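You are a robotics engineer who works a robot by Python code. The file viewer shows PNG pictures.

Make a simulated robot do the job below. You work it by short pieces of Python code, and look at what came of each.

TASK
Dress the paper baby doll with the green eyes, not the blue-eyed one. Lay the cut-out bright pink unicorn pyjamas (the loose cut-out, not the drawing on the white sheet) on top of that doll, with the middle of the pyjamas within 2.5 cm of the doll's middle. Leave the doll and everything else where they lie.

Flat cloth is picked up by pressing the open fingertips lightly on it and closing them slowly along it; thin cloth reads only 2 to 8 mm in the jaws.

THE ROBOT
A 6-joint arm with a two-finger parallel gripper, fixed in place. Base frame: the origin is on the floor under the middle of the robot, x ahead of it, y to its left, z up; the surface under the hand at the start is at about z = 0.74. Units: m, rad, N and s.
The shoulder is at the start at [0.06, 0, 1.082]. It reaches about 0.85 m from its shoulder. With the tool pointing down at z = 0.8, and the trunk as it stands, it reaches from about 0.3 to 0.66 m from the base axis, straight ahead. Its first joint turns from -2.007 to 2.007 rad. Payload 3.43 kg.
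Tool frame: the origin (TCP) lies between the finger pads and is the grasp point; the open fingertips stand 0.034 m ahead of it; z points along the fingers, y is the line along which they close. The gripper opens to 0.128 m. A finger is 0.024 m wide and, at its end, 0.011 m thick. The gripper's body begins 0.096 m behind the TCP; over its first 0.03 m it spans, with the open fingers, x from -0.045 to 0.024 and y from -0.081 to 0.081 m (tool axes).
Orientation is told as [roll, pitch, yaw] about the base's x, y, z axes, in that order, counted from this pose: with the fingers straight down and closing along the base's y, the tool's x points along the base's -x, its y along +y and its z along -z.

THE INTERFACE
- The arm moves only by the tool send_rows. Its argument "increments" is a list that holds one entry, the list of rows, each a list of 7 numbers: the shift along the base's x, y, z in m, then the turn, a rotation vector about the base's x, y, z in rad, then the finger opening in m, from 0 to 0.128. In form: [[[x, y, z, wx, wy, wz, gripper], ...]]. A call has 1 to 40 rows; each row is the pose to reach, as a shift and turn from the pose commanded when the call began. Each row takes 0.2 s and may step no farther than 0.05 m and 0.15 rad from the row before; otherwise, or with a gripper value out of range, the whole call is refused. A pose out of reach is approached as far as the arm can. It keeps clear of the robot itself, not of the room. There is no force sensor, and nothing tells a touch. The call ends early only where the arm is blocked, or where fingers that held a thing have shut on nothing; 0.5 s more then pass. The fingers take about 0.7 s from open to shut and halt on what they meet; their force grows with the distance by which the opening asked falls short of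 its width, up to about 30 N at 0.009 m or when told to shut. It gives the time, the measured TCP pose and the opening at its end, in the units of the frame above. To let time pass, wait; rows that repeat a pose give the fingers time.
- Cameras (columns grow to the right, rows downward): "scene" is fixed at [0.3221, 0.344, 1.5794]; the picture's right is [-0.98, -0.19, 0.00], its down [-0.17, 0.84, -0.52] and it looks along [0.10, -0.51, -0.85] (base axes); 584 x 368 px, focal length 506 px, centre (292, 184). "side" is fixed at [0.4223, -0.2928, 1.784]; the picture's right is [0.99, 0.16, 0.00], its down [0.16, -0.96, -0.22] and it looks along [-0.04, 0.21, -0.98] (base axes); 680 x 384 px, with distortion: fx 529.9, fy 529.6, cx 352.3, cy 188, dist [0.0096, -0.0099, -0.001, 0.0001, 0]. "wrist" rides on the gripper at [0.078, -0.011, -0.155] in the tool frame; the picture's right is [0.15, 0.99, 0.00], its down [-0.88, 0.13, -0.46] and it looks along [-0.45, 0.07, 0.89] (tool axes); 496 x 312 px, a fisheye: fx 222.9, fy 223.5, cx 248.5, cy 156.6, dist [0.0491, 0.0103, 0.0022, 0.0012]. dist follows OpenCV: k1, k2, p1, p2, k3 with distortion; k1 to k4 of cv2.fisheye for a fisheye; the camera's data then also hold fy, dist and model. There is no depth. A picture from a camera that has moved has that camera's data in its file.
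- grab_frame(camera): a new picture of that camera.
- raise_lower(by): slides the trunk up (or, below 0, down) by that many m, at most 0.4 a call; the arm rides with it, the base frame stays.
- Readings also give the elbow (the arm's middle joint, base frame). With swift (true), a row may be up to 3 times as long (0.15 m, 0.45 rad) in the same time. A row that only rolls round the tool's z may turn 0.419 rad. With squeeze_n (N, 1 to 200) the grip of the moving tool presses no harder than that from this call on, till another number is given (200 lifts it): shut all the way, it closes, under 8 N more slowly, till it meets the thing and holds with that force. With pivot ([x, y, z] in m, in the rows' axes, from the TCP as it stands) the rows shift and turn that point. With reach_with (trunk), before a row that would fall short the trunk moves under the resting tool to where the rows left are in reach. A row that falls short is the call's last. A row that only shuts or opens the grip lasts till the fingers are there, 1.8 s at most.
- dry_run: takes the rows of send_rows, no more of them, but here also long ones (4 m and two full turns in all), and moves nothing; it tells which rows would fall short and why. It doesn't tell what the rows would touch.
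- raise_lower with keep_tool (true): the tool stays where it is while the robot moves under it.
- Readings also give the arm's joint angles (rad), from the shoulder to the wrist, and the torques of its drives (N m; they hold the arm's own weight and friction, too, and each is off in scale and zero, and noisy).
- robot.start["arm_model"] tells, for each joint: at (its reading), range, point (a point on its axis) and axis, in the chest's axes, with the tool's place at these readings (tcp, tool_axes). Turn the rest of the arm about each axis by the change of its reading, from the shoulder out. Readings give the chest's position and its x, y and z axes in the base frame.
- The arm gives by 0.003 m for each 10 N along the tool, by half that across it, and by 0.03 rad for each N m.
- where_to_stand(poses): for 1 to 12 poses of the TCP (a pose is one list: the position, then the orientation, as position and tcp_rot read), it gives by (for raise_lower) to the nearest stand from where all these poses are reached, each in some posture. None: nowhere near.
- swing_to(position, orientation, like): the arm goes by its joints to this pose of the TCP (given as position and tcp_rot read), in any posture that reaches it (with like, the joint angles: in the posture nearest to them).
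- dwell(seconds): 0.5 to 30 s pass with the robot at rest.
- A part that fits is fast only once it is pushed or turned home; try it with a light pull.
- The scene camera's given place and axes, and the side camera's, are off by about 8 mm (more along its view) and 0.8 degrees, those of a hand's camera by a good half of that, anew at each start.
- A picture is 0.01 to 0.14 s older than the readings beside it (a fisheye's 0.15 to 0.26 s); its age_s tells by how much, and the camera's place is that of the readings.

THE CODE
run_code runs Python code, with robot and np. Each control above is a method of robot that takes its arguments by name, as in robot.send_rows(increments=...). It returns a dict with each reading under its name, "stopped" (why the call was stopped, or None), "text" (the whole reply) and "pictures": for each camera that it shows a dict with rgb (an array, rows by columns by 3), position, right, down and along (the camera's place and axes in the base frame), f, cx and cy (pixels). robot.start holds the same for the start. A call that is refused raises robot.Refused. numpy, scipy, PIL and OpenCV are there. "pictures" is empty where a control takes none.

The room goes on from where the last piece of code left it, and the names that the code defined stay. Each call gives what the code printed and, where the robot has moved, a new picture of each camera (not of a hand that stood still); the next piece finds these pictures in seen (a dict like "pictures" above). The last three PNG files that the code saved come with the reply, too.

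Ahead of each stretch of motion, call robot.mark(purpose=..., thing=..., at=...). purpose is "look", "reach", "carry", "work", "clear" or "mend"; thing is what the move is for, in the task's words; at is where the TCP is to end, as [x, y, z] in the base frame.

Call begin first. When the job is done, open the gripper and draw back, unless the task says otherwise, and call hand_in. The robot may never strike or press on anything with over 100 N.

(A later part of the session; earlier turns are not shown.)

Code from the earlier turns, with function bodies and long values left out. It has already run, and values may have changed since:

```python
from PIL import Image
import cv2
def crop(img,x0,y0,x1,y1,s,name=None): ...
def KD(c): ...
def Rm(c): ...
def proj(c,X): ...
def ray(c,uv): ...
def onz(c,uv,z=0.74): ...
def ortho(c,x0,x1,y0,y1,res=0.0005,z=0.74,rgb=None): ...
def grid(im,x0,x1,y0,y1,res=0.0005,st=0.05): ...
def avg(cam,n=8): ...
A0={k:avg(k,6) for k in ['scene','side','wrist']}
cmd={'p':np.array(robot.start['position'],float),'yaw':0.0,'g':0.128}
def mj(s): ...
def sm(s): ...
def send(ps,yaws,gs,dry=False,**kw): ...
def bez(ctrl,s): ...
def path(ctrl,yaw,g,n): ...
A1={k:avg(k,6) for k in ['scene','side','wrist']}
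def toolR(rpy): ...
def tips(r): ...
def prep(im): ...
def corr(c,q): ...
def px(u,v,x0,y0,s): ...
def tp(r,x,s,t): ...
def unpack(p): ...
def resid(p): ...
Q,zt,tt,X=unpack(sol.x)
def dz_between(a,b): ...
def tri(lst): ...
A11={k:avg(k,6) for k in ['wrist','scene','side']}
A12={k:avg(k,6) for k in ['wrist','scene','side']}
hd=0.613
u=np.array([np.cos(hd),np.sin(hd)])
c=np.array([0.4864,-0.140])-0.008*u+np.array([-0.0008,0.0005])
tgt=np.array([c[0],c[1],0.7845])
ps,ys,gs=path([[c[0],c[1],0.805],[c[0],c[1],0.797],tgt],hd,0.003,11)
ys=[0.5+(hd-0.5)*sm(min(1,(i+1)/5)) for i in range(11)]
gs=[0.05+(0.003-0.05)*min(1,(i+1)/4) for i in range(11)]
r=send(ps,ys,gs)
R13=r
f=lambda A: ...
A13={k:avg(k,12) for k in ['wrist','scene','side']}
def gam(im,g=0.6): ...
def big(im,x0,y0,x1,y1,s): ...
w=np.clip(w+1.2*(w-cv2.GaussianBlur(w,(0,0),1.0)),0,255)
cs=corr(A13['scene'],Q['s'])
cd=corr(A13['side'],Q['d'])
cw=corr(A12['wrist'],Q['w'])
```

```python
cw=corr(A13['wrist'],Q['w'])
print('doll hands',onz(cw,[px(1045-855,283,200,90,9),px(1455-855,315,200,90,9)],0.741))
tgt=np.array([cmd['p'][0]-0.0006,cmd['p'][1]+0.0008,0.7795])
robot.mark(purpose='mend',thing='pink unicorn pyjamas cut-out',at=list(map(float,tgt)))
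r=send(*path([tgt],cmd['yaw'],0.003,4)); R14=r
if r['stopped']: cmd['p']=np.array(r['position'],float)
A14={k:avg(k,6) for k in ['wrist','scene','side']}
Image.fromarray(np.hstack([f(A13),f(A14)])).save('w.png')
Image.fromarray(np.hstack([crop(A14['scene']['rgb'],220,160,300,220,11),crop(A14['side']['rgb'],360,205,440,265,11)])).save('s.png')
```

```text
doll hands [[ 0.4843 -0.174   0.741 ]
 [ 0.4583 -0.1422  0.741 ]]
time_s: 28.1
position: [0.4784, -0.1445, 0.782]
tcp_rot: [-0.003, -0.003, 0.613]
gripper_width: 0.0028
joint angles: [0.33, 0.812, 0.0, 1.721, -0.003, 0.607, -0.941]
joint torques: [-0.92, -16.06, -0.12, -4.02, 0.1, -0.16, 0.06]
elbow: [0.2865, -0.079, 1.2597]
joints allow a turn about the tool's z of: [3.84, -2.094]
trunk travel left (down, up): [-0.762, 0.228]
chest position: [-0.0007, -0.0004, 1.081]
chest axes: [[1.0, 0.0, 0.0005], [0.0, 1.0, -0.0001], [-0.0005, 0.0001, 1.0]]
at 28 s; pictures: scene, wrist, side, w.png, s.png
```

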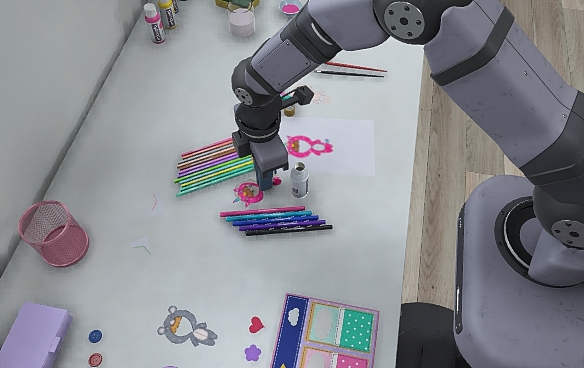

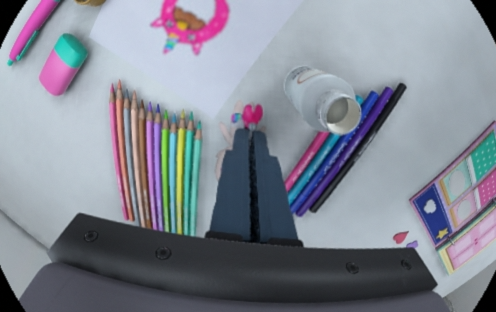

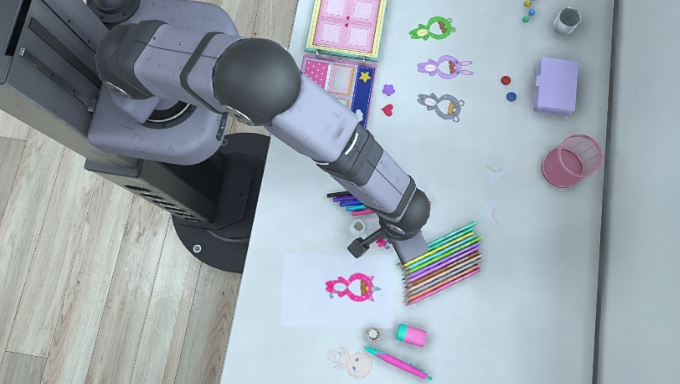

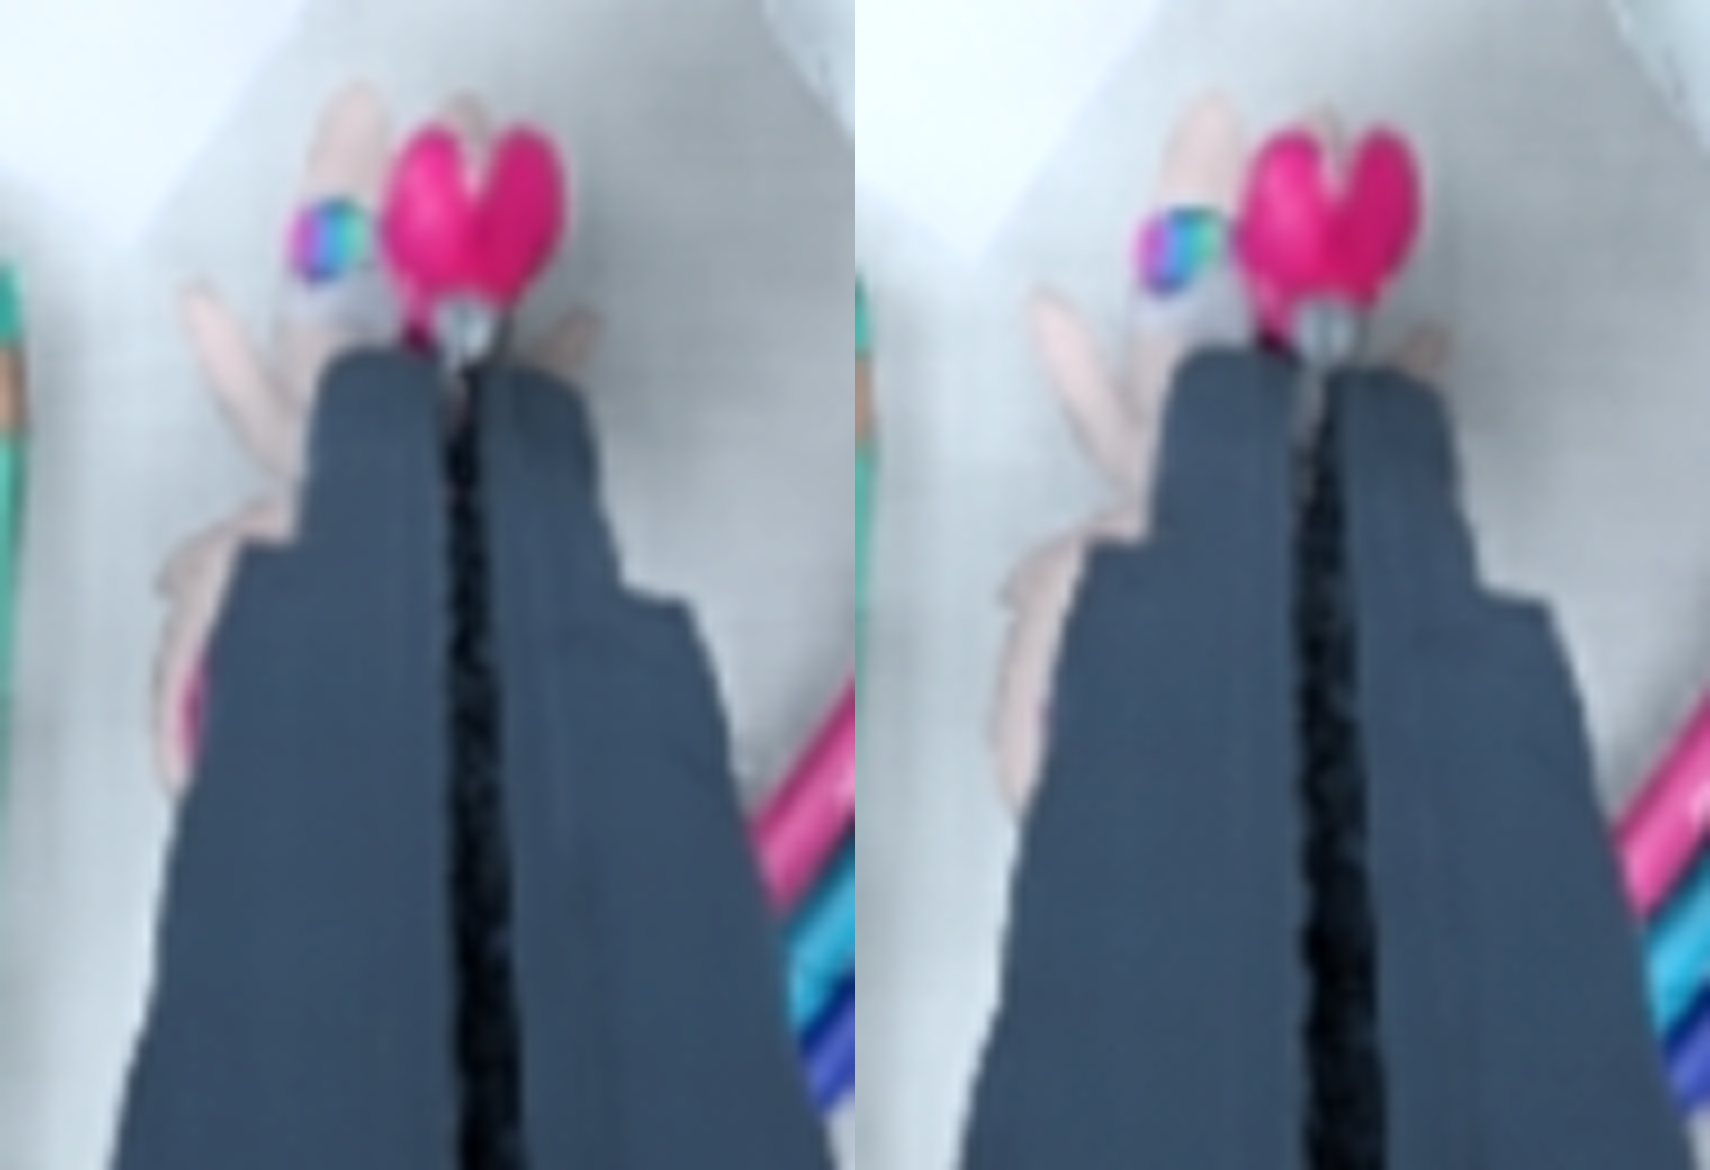

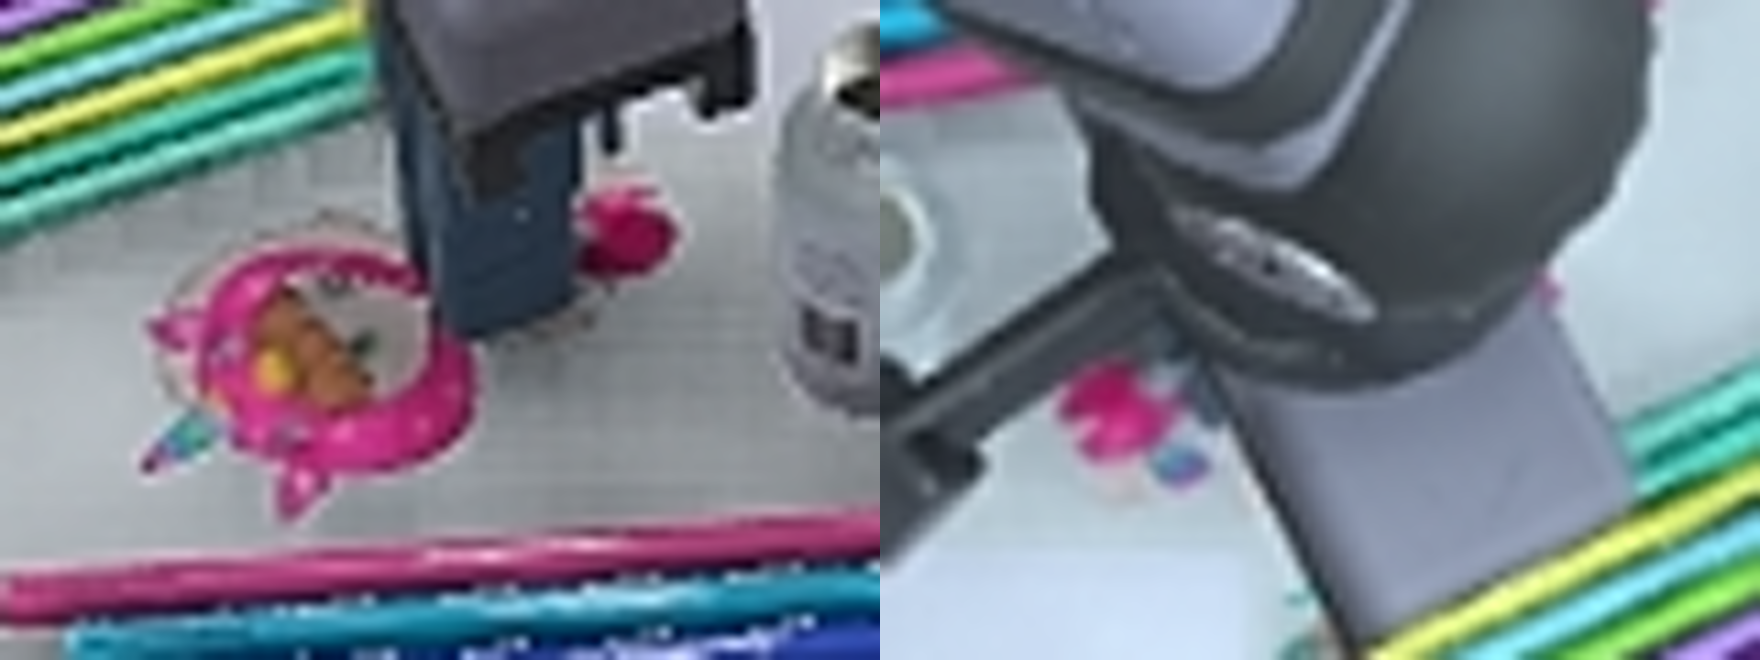

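```python
v=np.array([-np.sin(0.613),np.cos(0.613),0])
p0=cmd['p'].copy(); n=7
gs=[0.003+(0.026-0.003)*(i+1)/n for i in range(n)]
ps=[np.r_[(p0+v*0.003*(i+1)/n)[:2], p0[2]+0.002*min(1,(i+1)/2)] for i in range(n)]
robot.mark(purpose='mend',thing='pink unicorn pyjamas cut-out',at=list(map(float,ps[-1])))
r=send(ps,[cmd['yaw']]*n,gs); R15=r
if r['stopped']: cmd['p']=np.array(r['position'],float)
A15={k:avg(k,6) for k in ['wrist','scene','side']}
Image.fromarray(np.hstack([f(A14),f(A15)])).save('w.png')
Image.fromarray(np.hstack([crop(A15['scene']['rgb'],220,160,300,220,11),crop(A15['side']['rgb'],360,205,440,265,11)])).save('s.png')
```

```text
time_s: 29.5
position: [0.477, -0.1405, 0.7809]
tcp_rot: [-0.005, -0.001, 0.613]
gripper_width: 0.0264
joint angles: [0.325, 0.803, 0.0, 1.735, -0.003, 0.599, -0.934]
joint torques: [-0.84, -19.82, -0.26, -5.02, -0.01, -0.04, 0.07]
elbow: [0.2872, -0.0773, 1.2631]
joints allow a turn about the tool's z of: [3.84, -2.094]
trunk travel left (down, up): [-0.762, 0.228]
chest position: [-0.0003, -0.0005, 1.0809]
chest axes: [[1.0, 0.0, 0.0], [0.0, 1.0, 0.0], [0.0, 0.0, 1.0]]
at 30 s; pictures: scene, wrist, side, w.png, s.png
```

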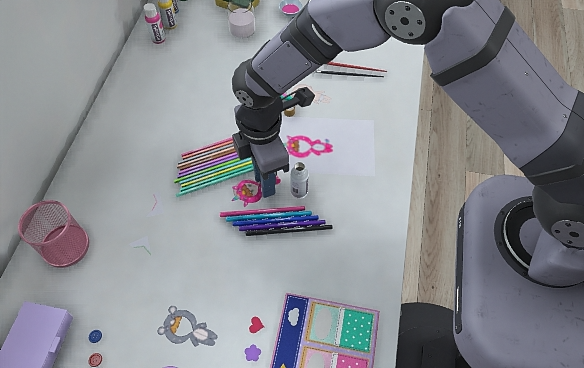

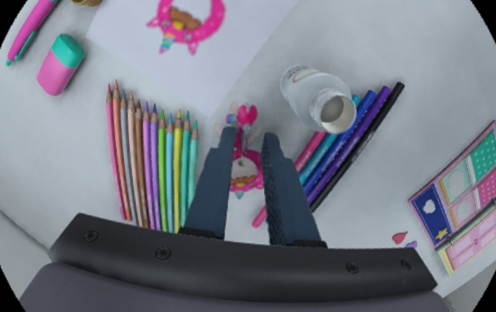

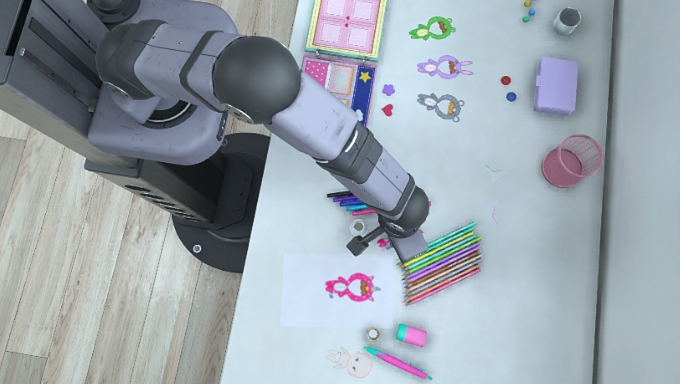

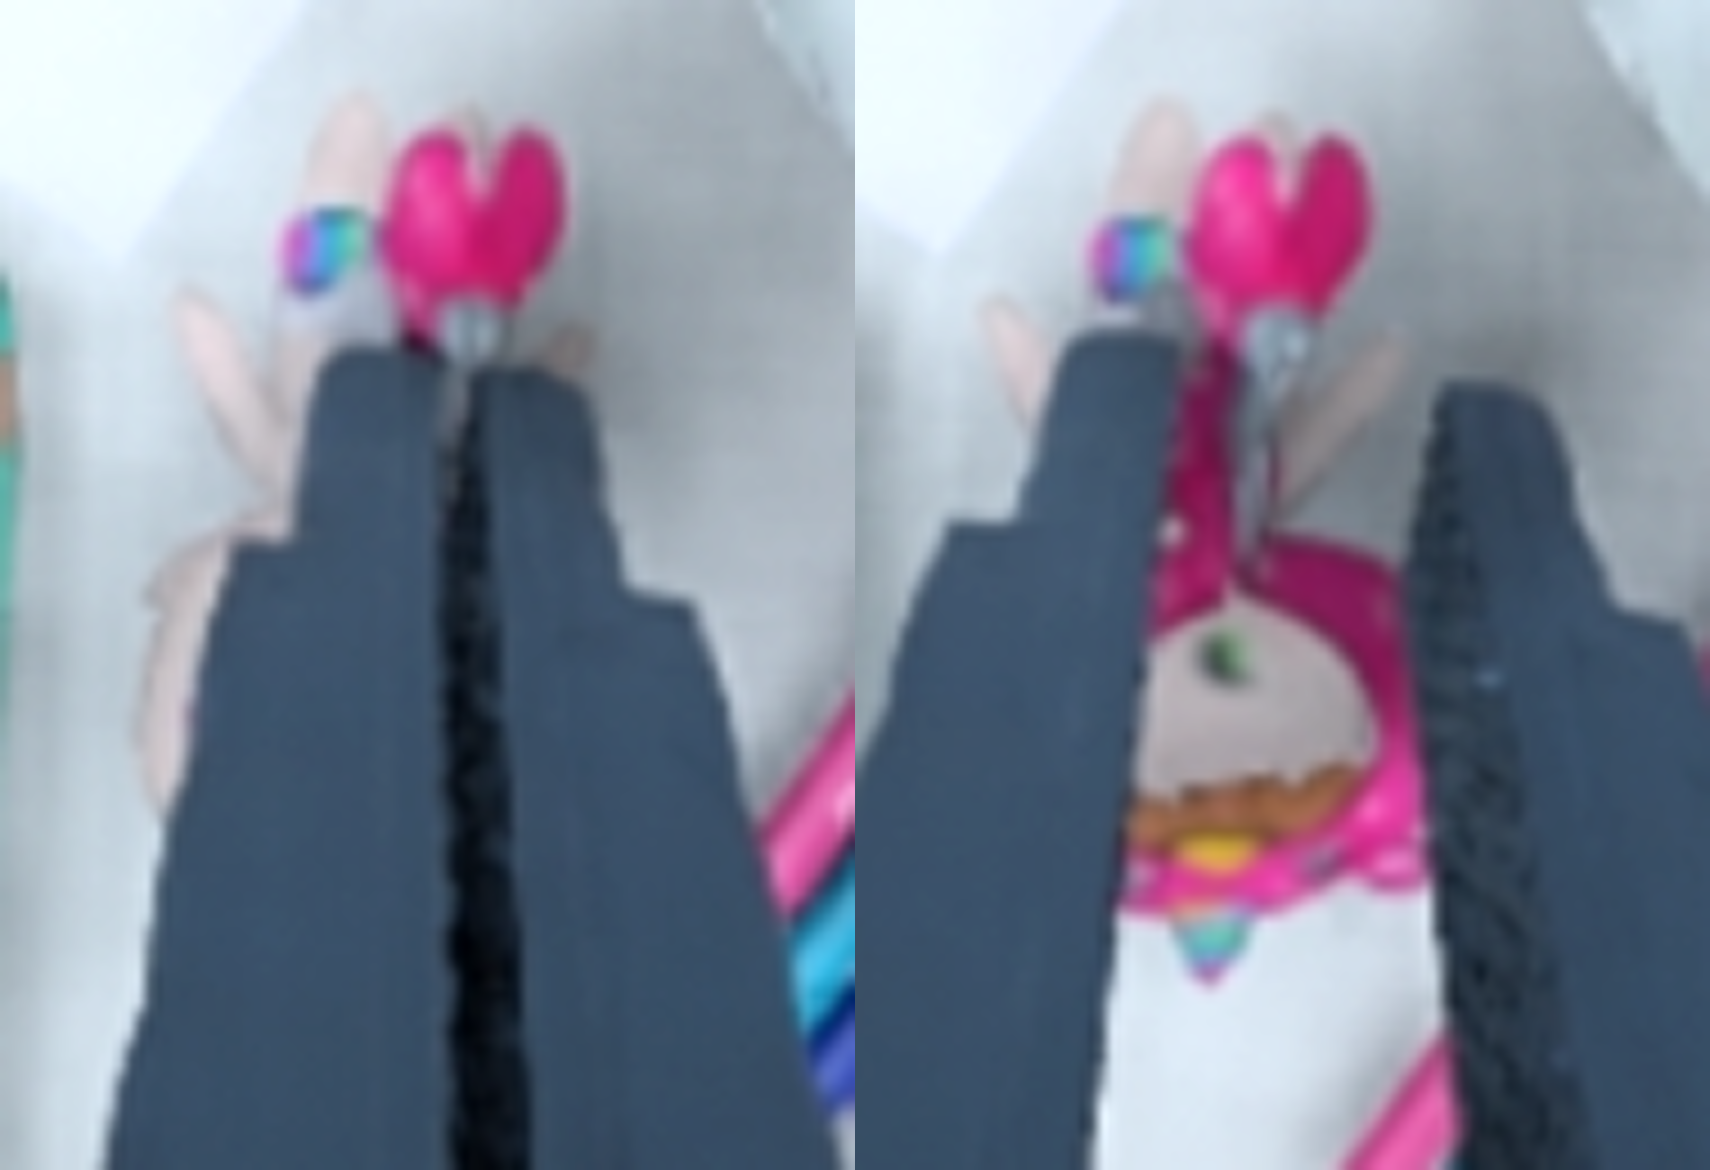

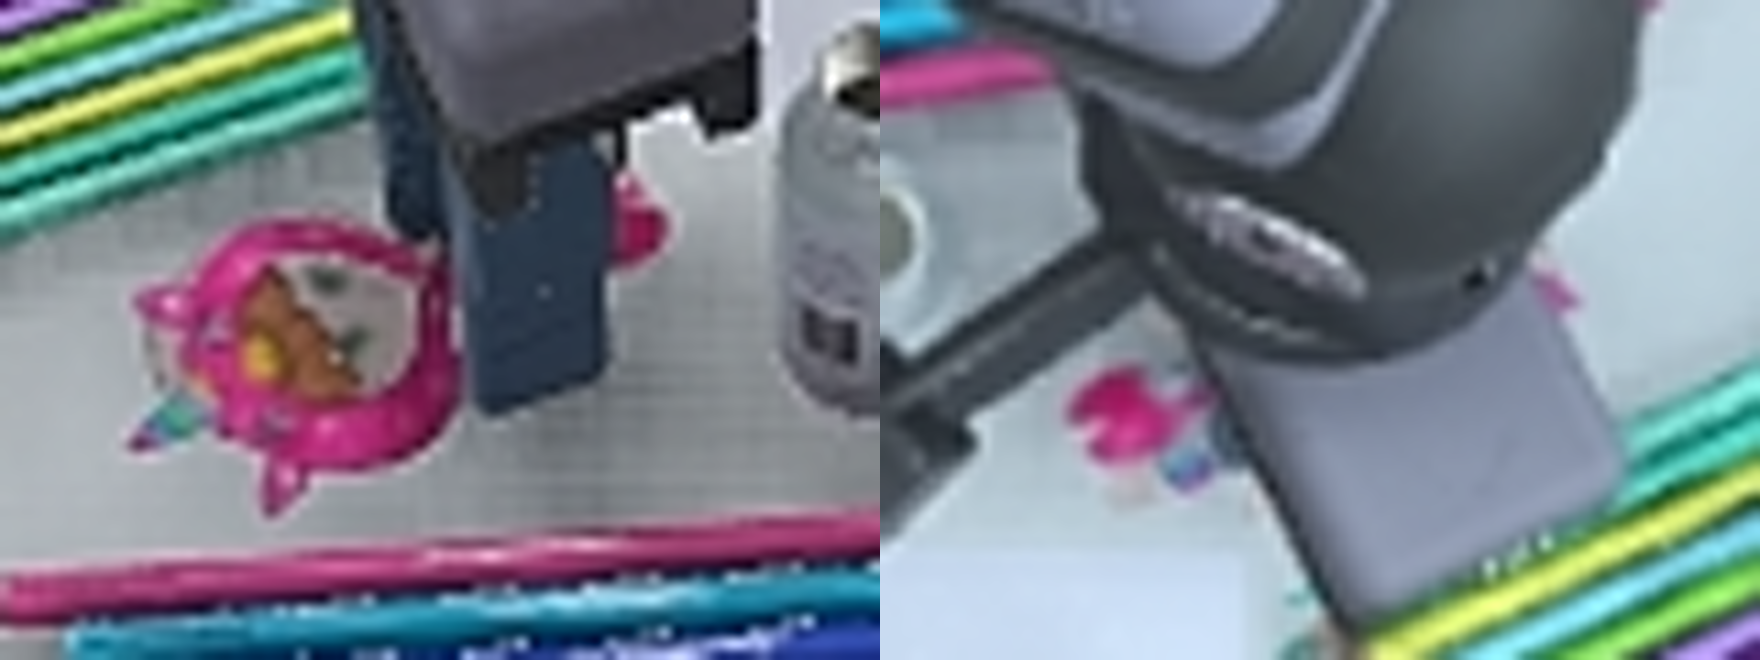

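```python
tgt=np.array([0.43,-0.11,0.99])
robot.mark(purpose='clear',thing='pink unicorn pyjamas cut-out',at=list(map(float,tgt)))
p0=cmd['p'].copy(); n=14
ps,ys,gs=path([[p0[0],p0[1],0.82],[p0[0],p0[1],0.88],[p0[0],p0[1],0.95],tgt],0.1,0.1,n)
ys=[0.613+(0.1-0.613)*sm(np.clip((i-3)/(n-4),0,1)) for i in range(n)]
gs=[0.026+(0.10-0.026)*sm(np.clip((i-2)/(n-5),0,1)) for i in range(n)]
print(np.c_[ps,ys,gs]); print(send(ps,ys,gs,dry=True)['text'])
r=send(ps,ys,gs); R16=r
A16={k:avg(k,8) for k in ['wrist','scene','side']}
B=(0.42,0.56,-0.20,-0.08)
row=lambda L: np.hstack([grid(ortho(corr(c,Q[k]),*B,res=0.00025,z=0.742),*B,res=0.00025,st=0.02) for c,k in L])
Image.fromarray(np.vstack([row([(A16['wrist'],'w'),(A16['side'],'d'),(A16['scene'],'s')]),row([(A0['wrist'],'w'),(A1['side'],'d'),(A0['scene'],'s')])])).save('doll.png')
df=lambda k: np.clip(np.abs(A16[k]['rgb'].astype(float)-A0[k]['rgb'].astype(float))*3,0,255).astype(np.uint8)
Image.fromarray(np.hstack([df('scene'),df('side')[:368]])).save('diff.png')
```

```text
[[ 0.4769 -0.141   0.7838  0.613   0.026 ]
 [ 0.4769 -0.141   0.7904  0.613   0.026 ]
 [ 0.4769 -0.141   0.8014  0.613   0.026 ]
 [ 0.4768 -0.141   0.8167  0.613   0.0285]
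 [ 0.4765 -0.1408  0.836   0.5986  0.0353]
 [ 0.4757 -0.1403  0.8586  0.5596  0.0452]
 [ 0.4739 -0.1391  0.8832  0.5022  0.0569]
 [ 0.4705 -0.1368  0.9082  0.4324  0.0691]
 [ 0.4651 -0.1332  0.9318  0.3565  0.0808]
 [ 0.4575 -0.1282  0.9524  0.2806  0.0907]
 [ 0.4485 -0.1223  0.9689  0.2108  0.0975]
 [ 0.4396 -0.1163  0.9806  0.1534  0.1   ]
 [ 0.4327 -0.1118  0.9876  0.1144  0.1   ]
 [ 0.43   -0.11    0.99    0.1     0.1   ]]
every row is in reach
time_s: 32.7
position: [0.4292, -0.1101, 0.9909]
tcp_rot: [-0.008, 0.001, 0.101]
gripper_width: 0.1005
joint angles: [0.283, 0.243, 0.0, 1.848, -0.009, 1.049, -0.38]
joint torques: [-0.39, -12.6, -0.12, -8.06, 0.07, 0.1, -0.08]
elbow: [0.1599, -0.032, 1.3616]
joints allow a turn about the tool's z of: [3.316, -2.618]
trunk travel left (down, up): [-0.762, 0.228]
chest position: [-0.0003, -0.0005, 1.0809]
chest axes: [[1.0, 0.0, 0.0], [0.0, 1.0, 0.0], [0.0, 0.0, 1.0]]
at 33 s; pictures: scene, wrist, side, doll.png, diff.png
```

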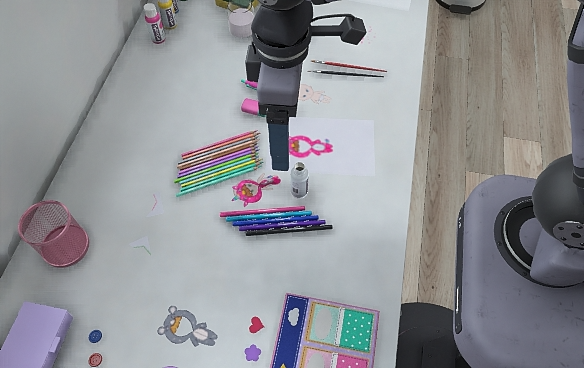

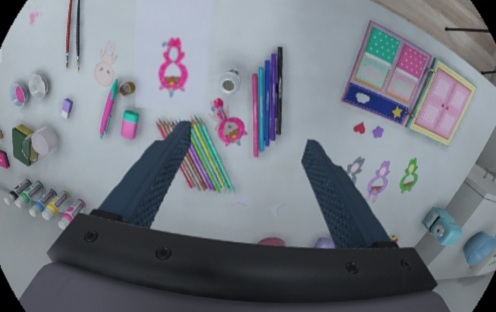

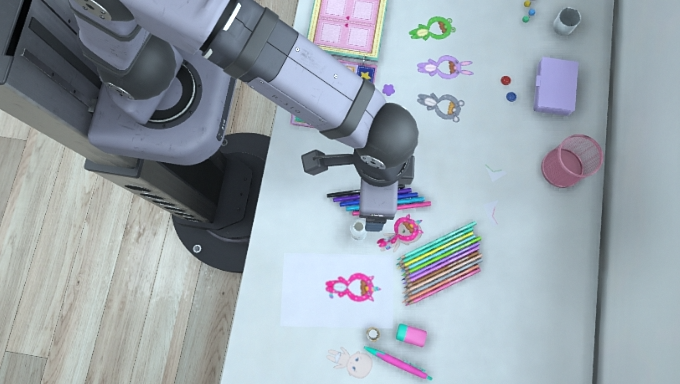

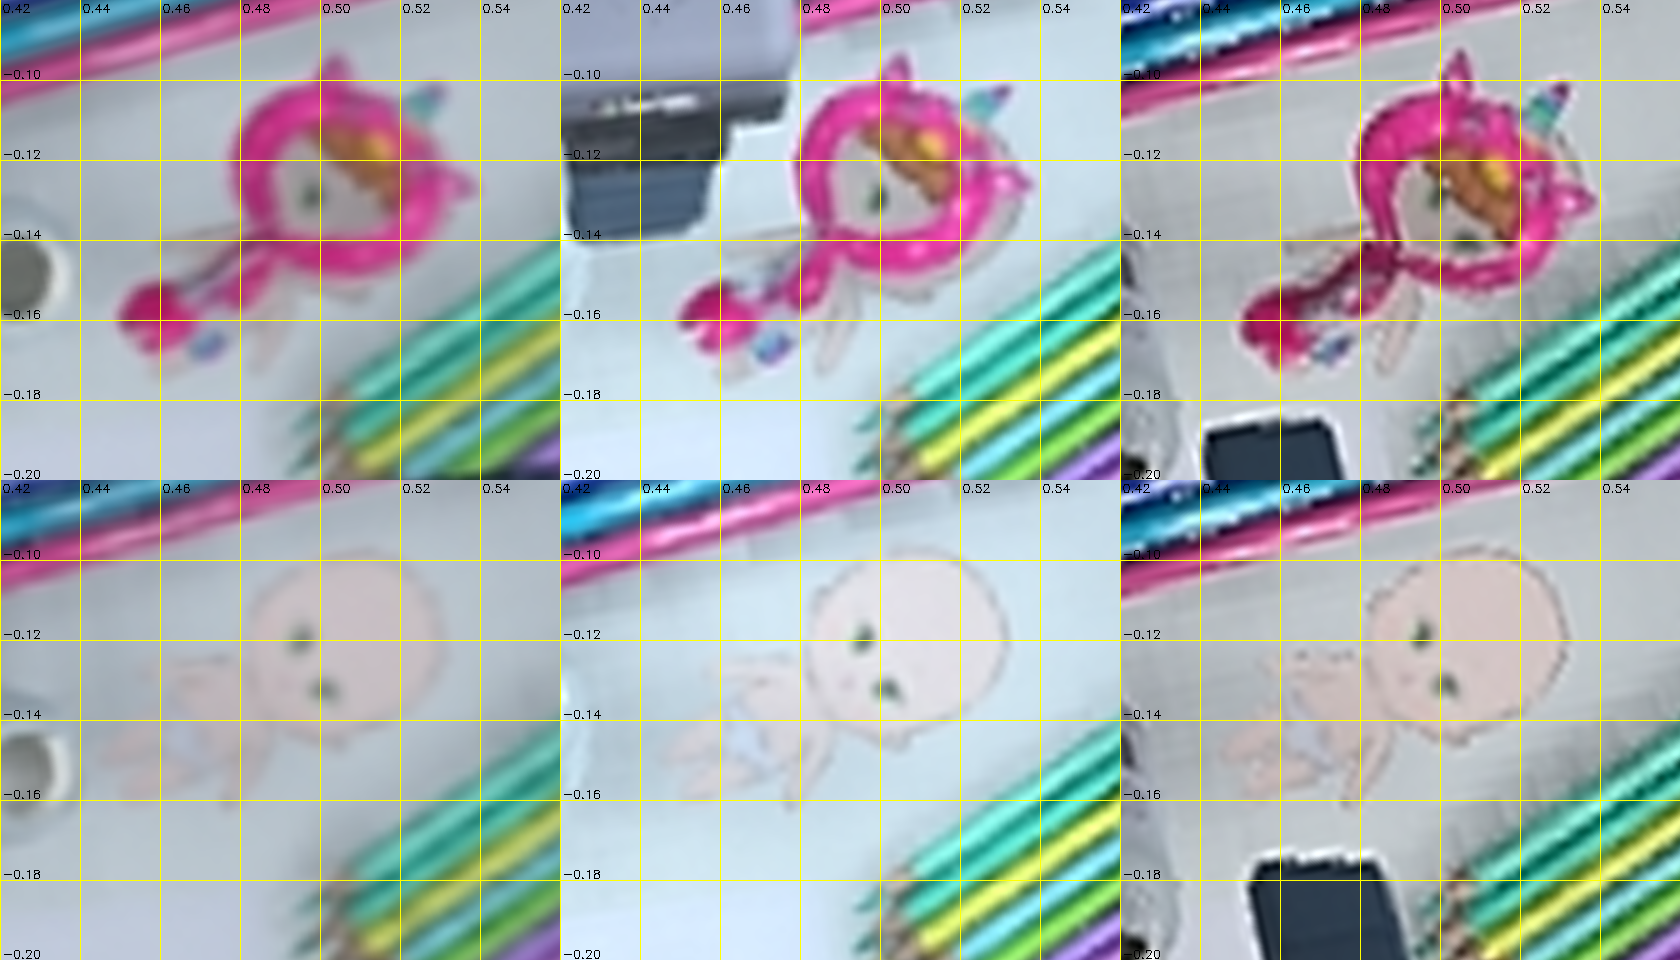

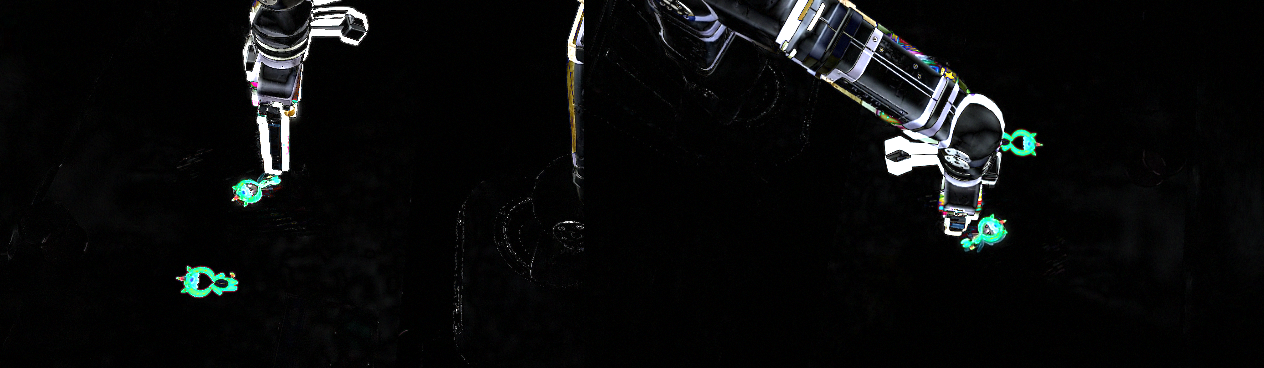

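Request:
hand_in()

```text
Handed in.
```

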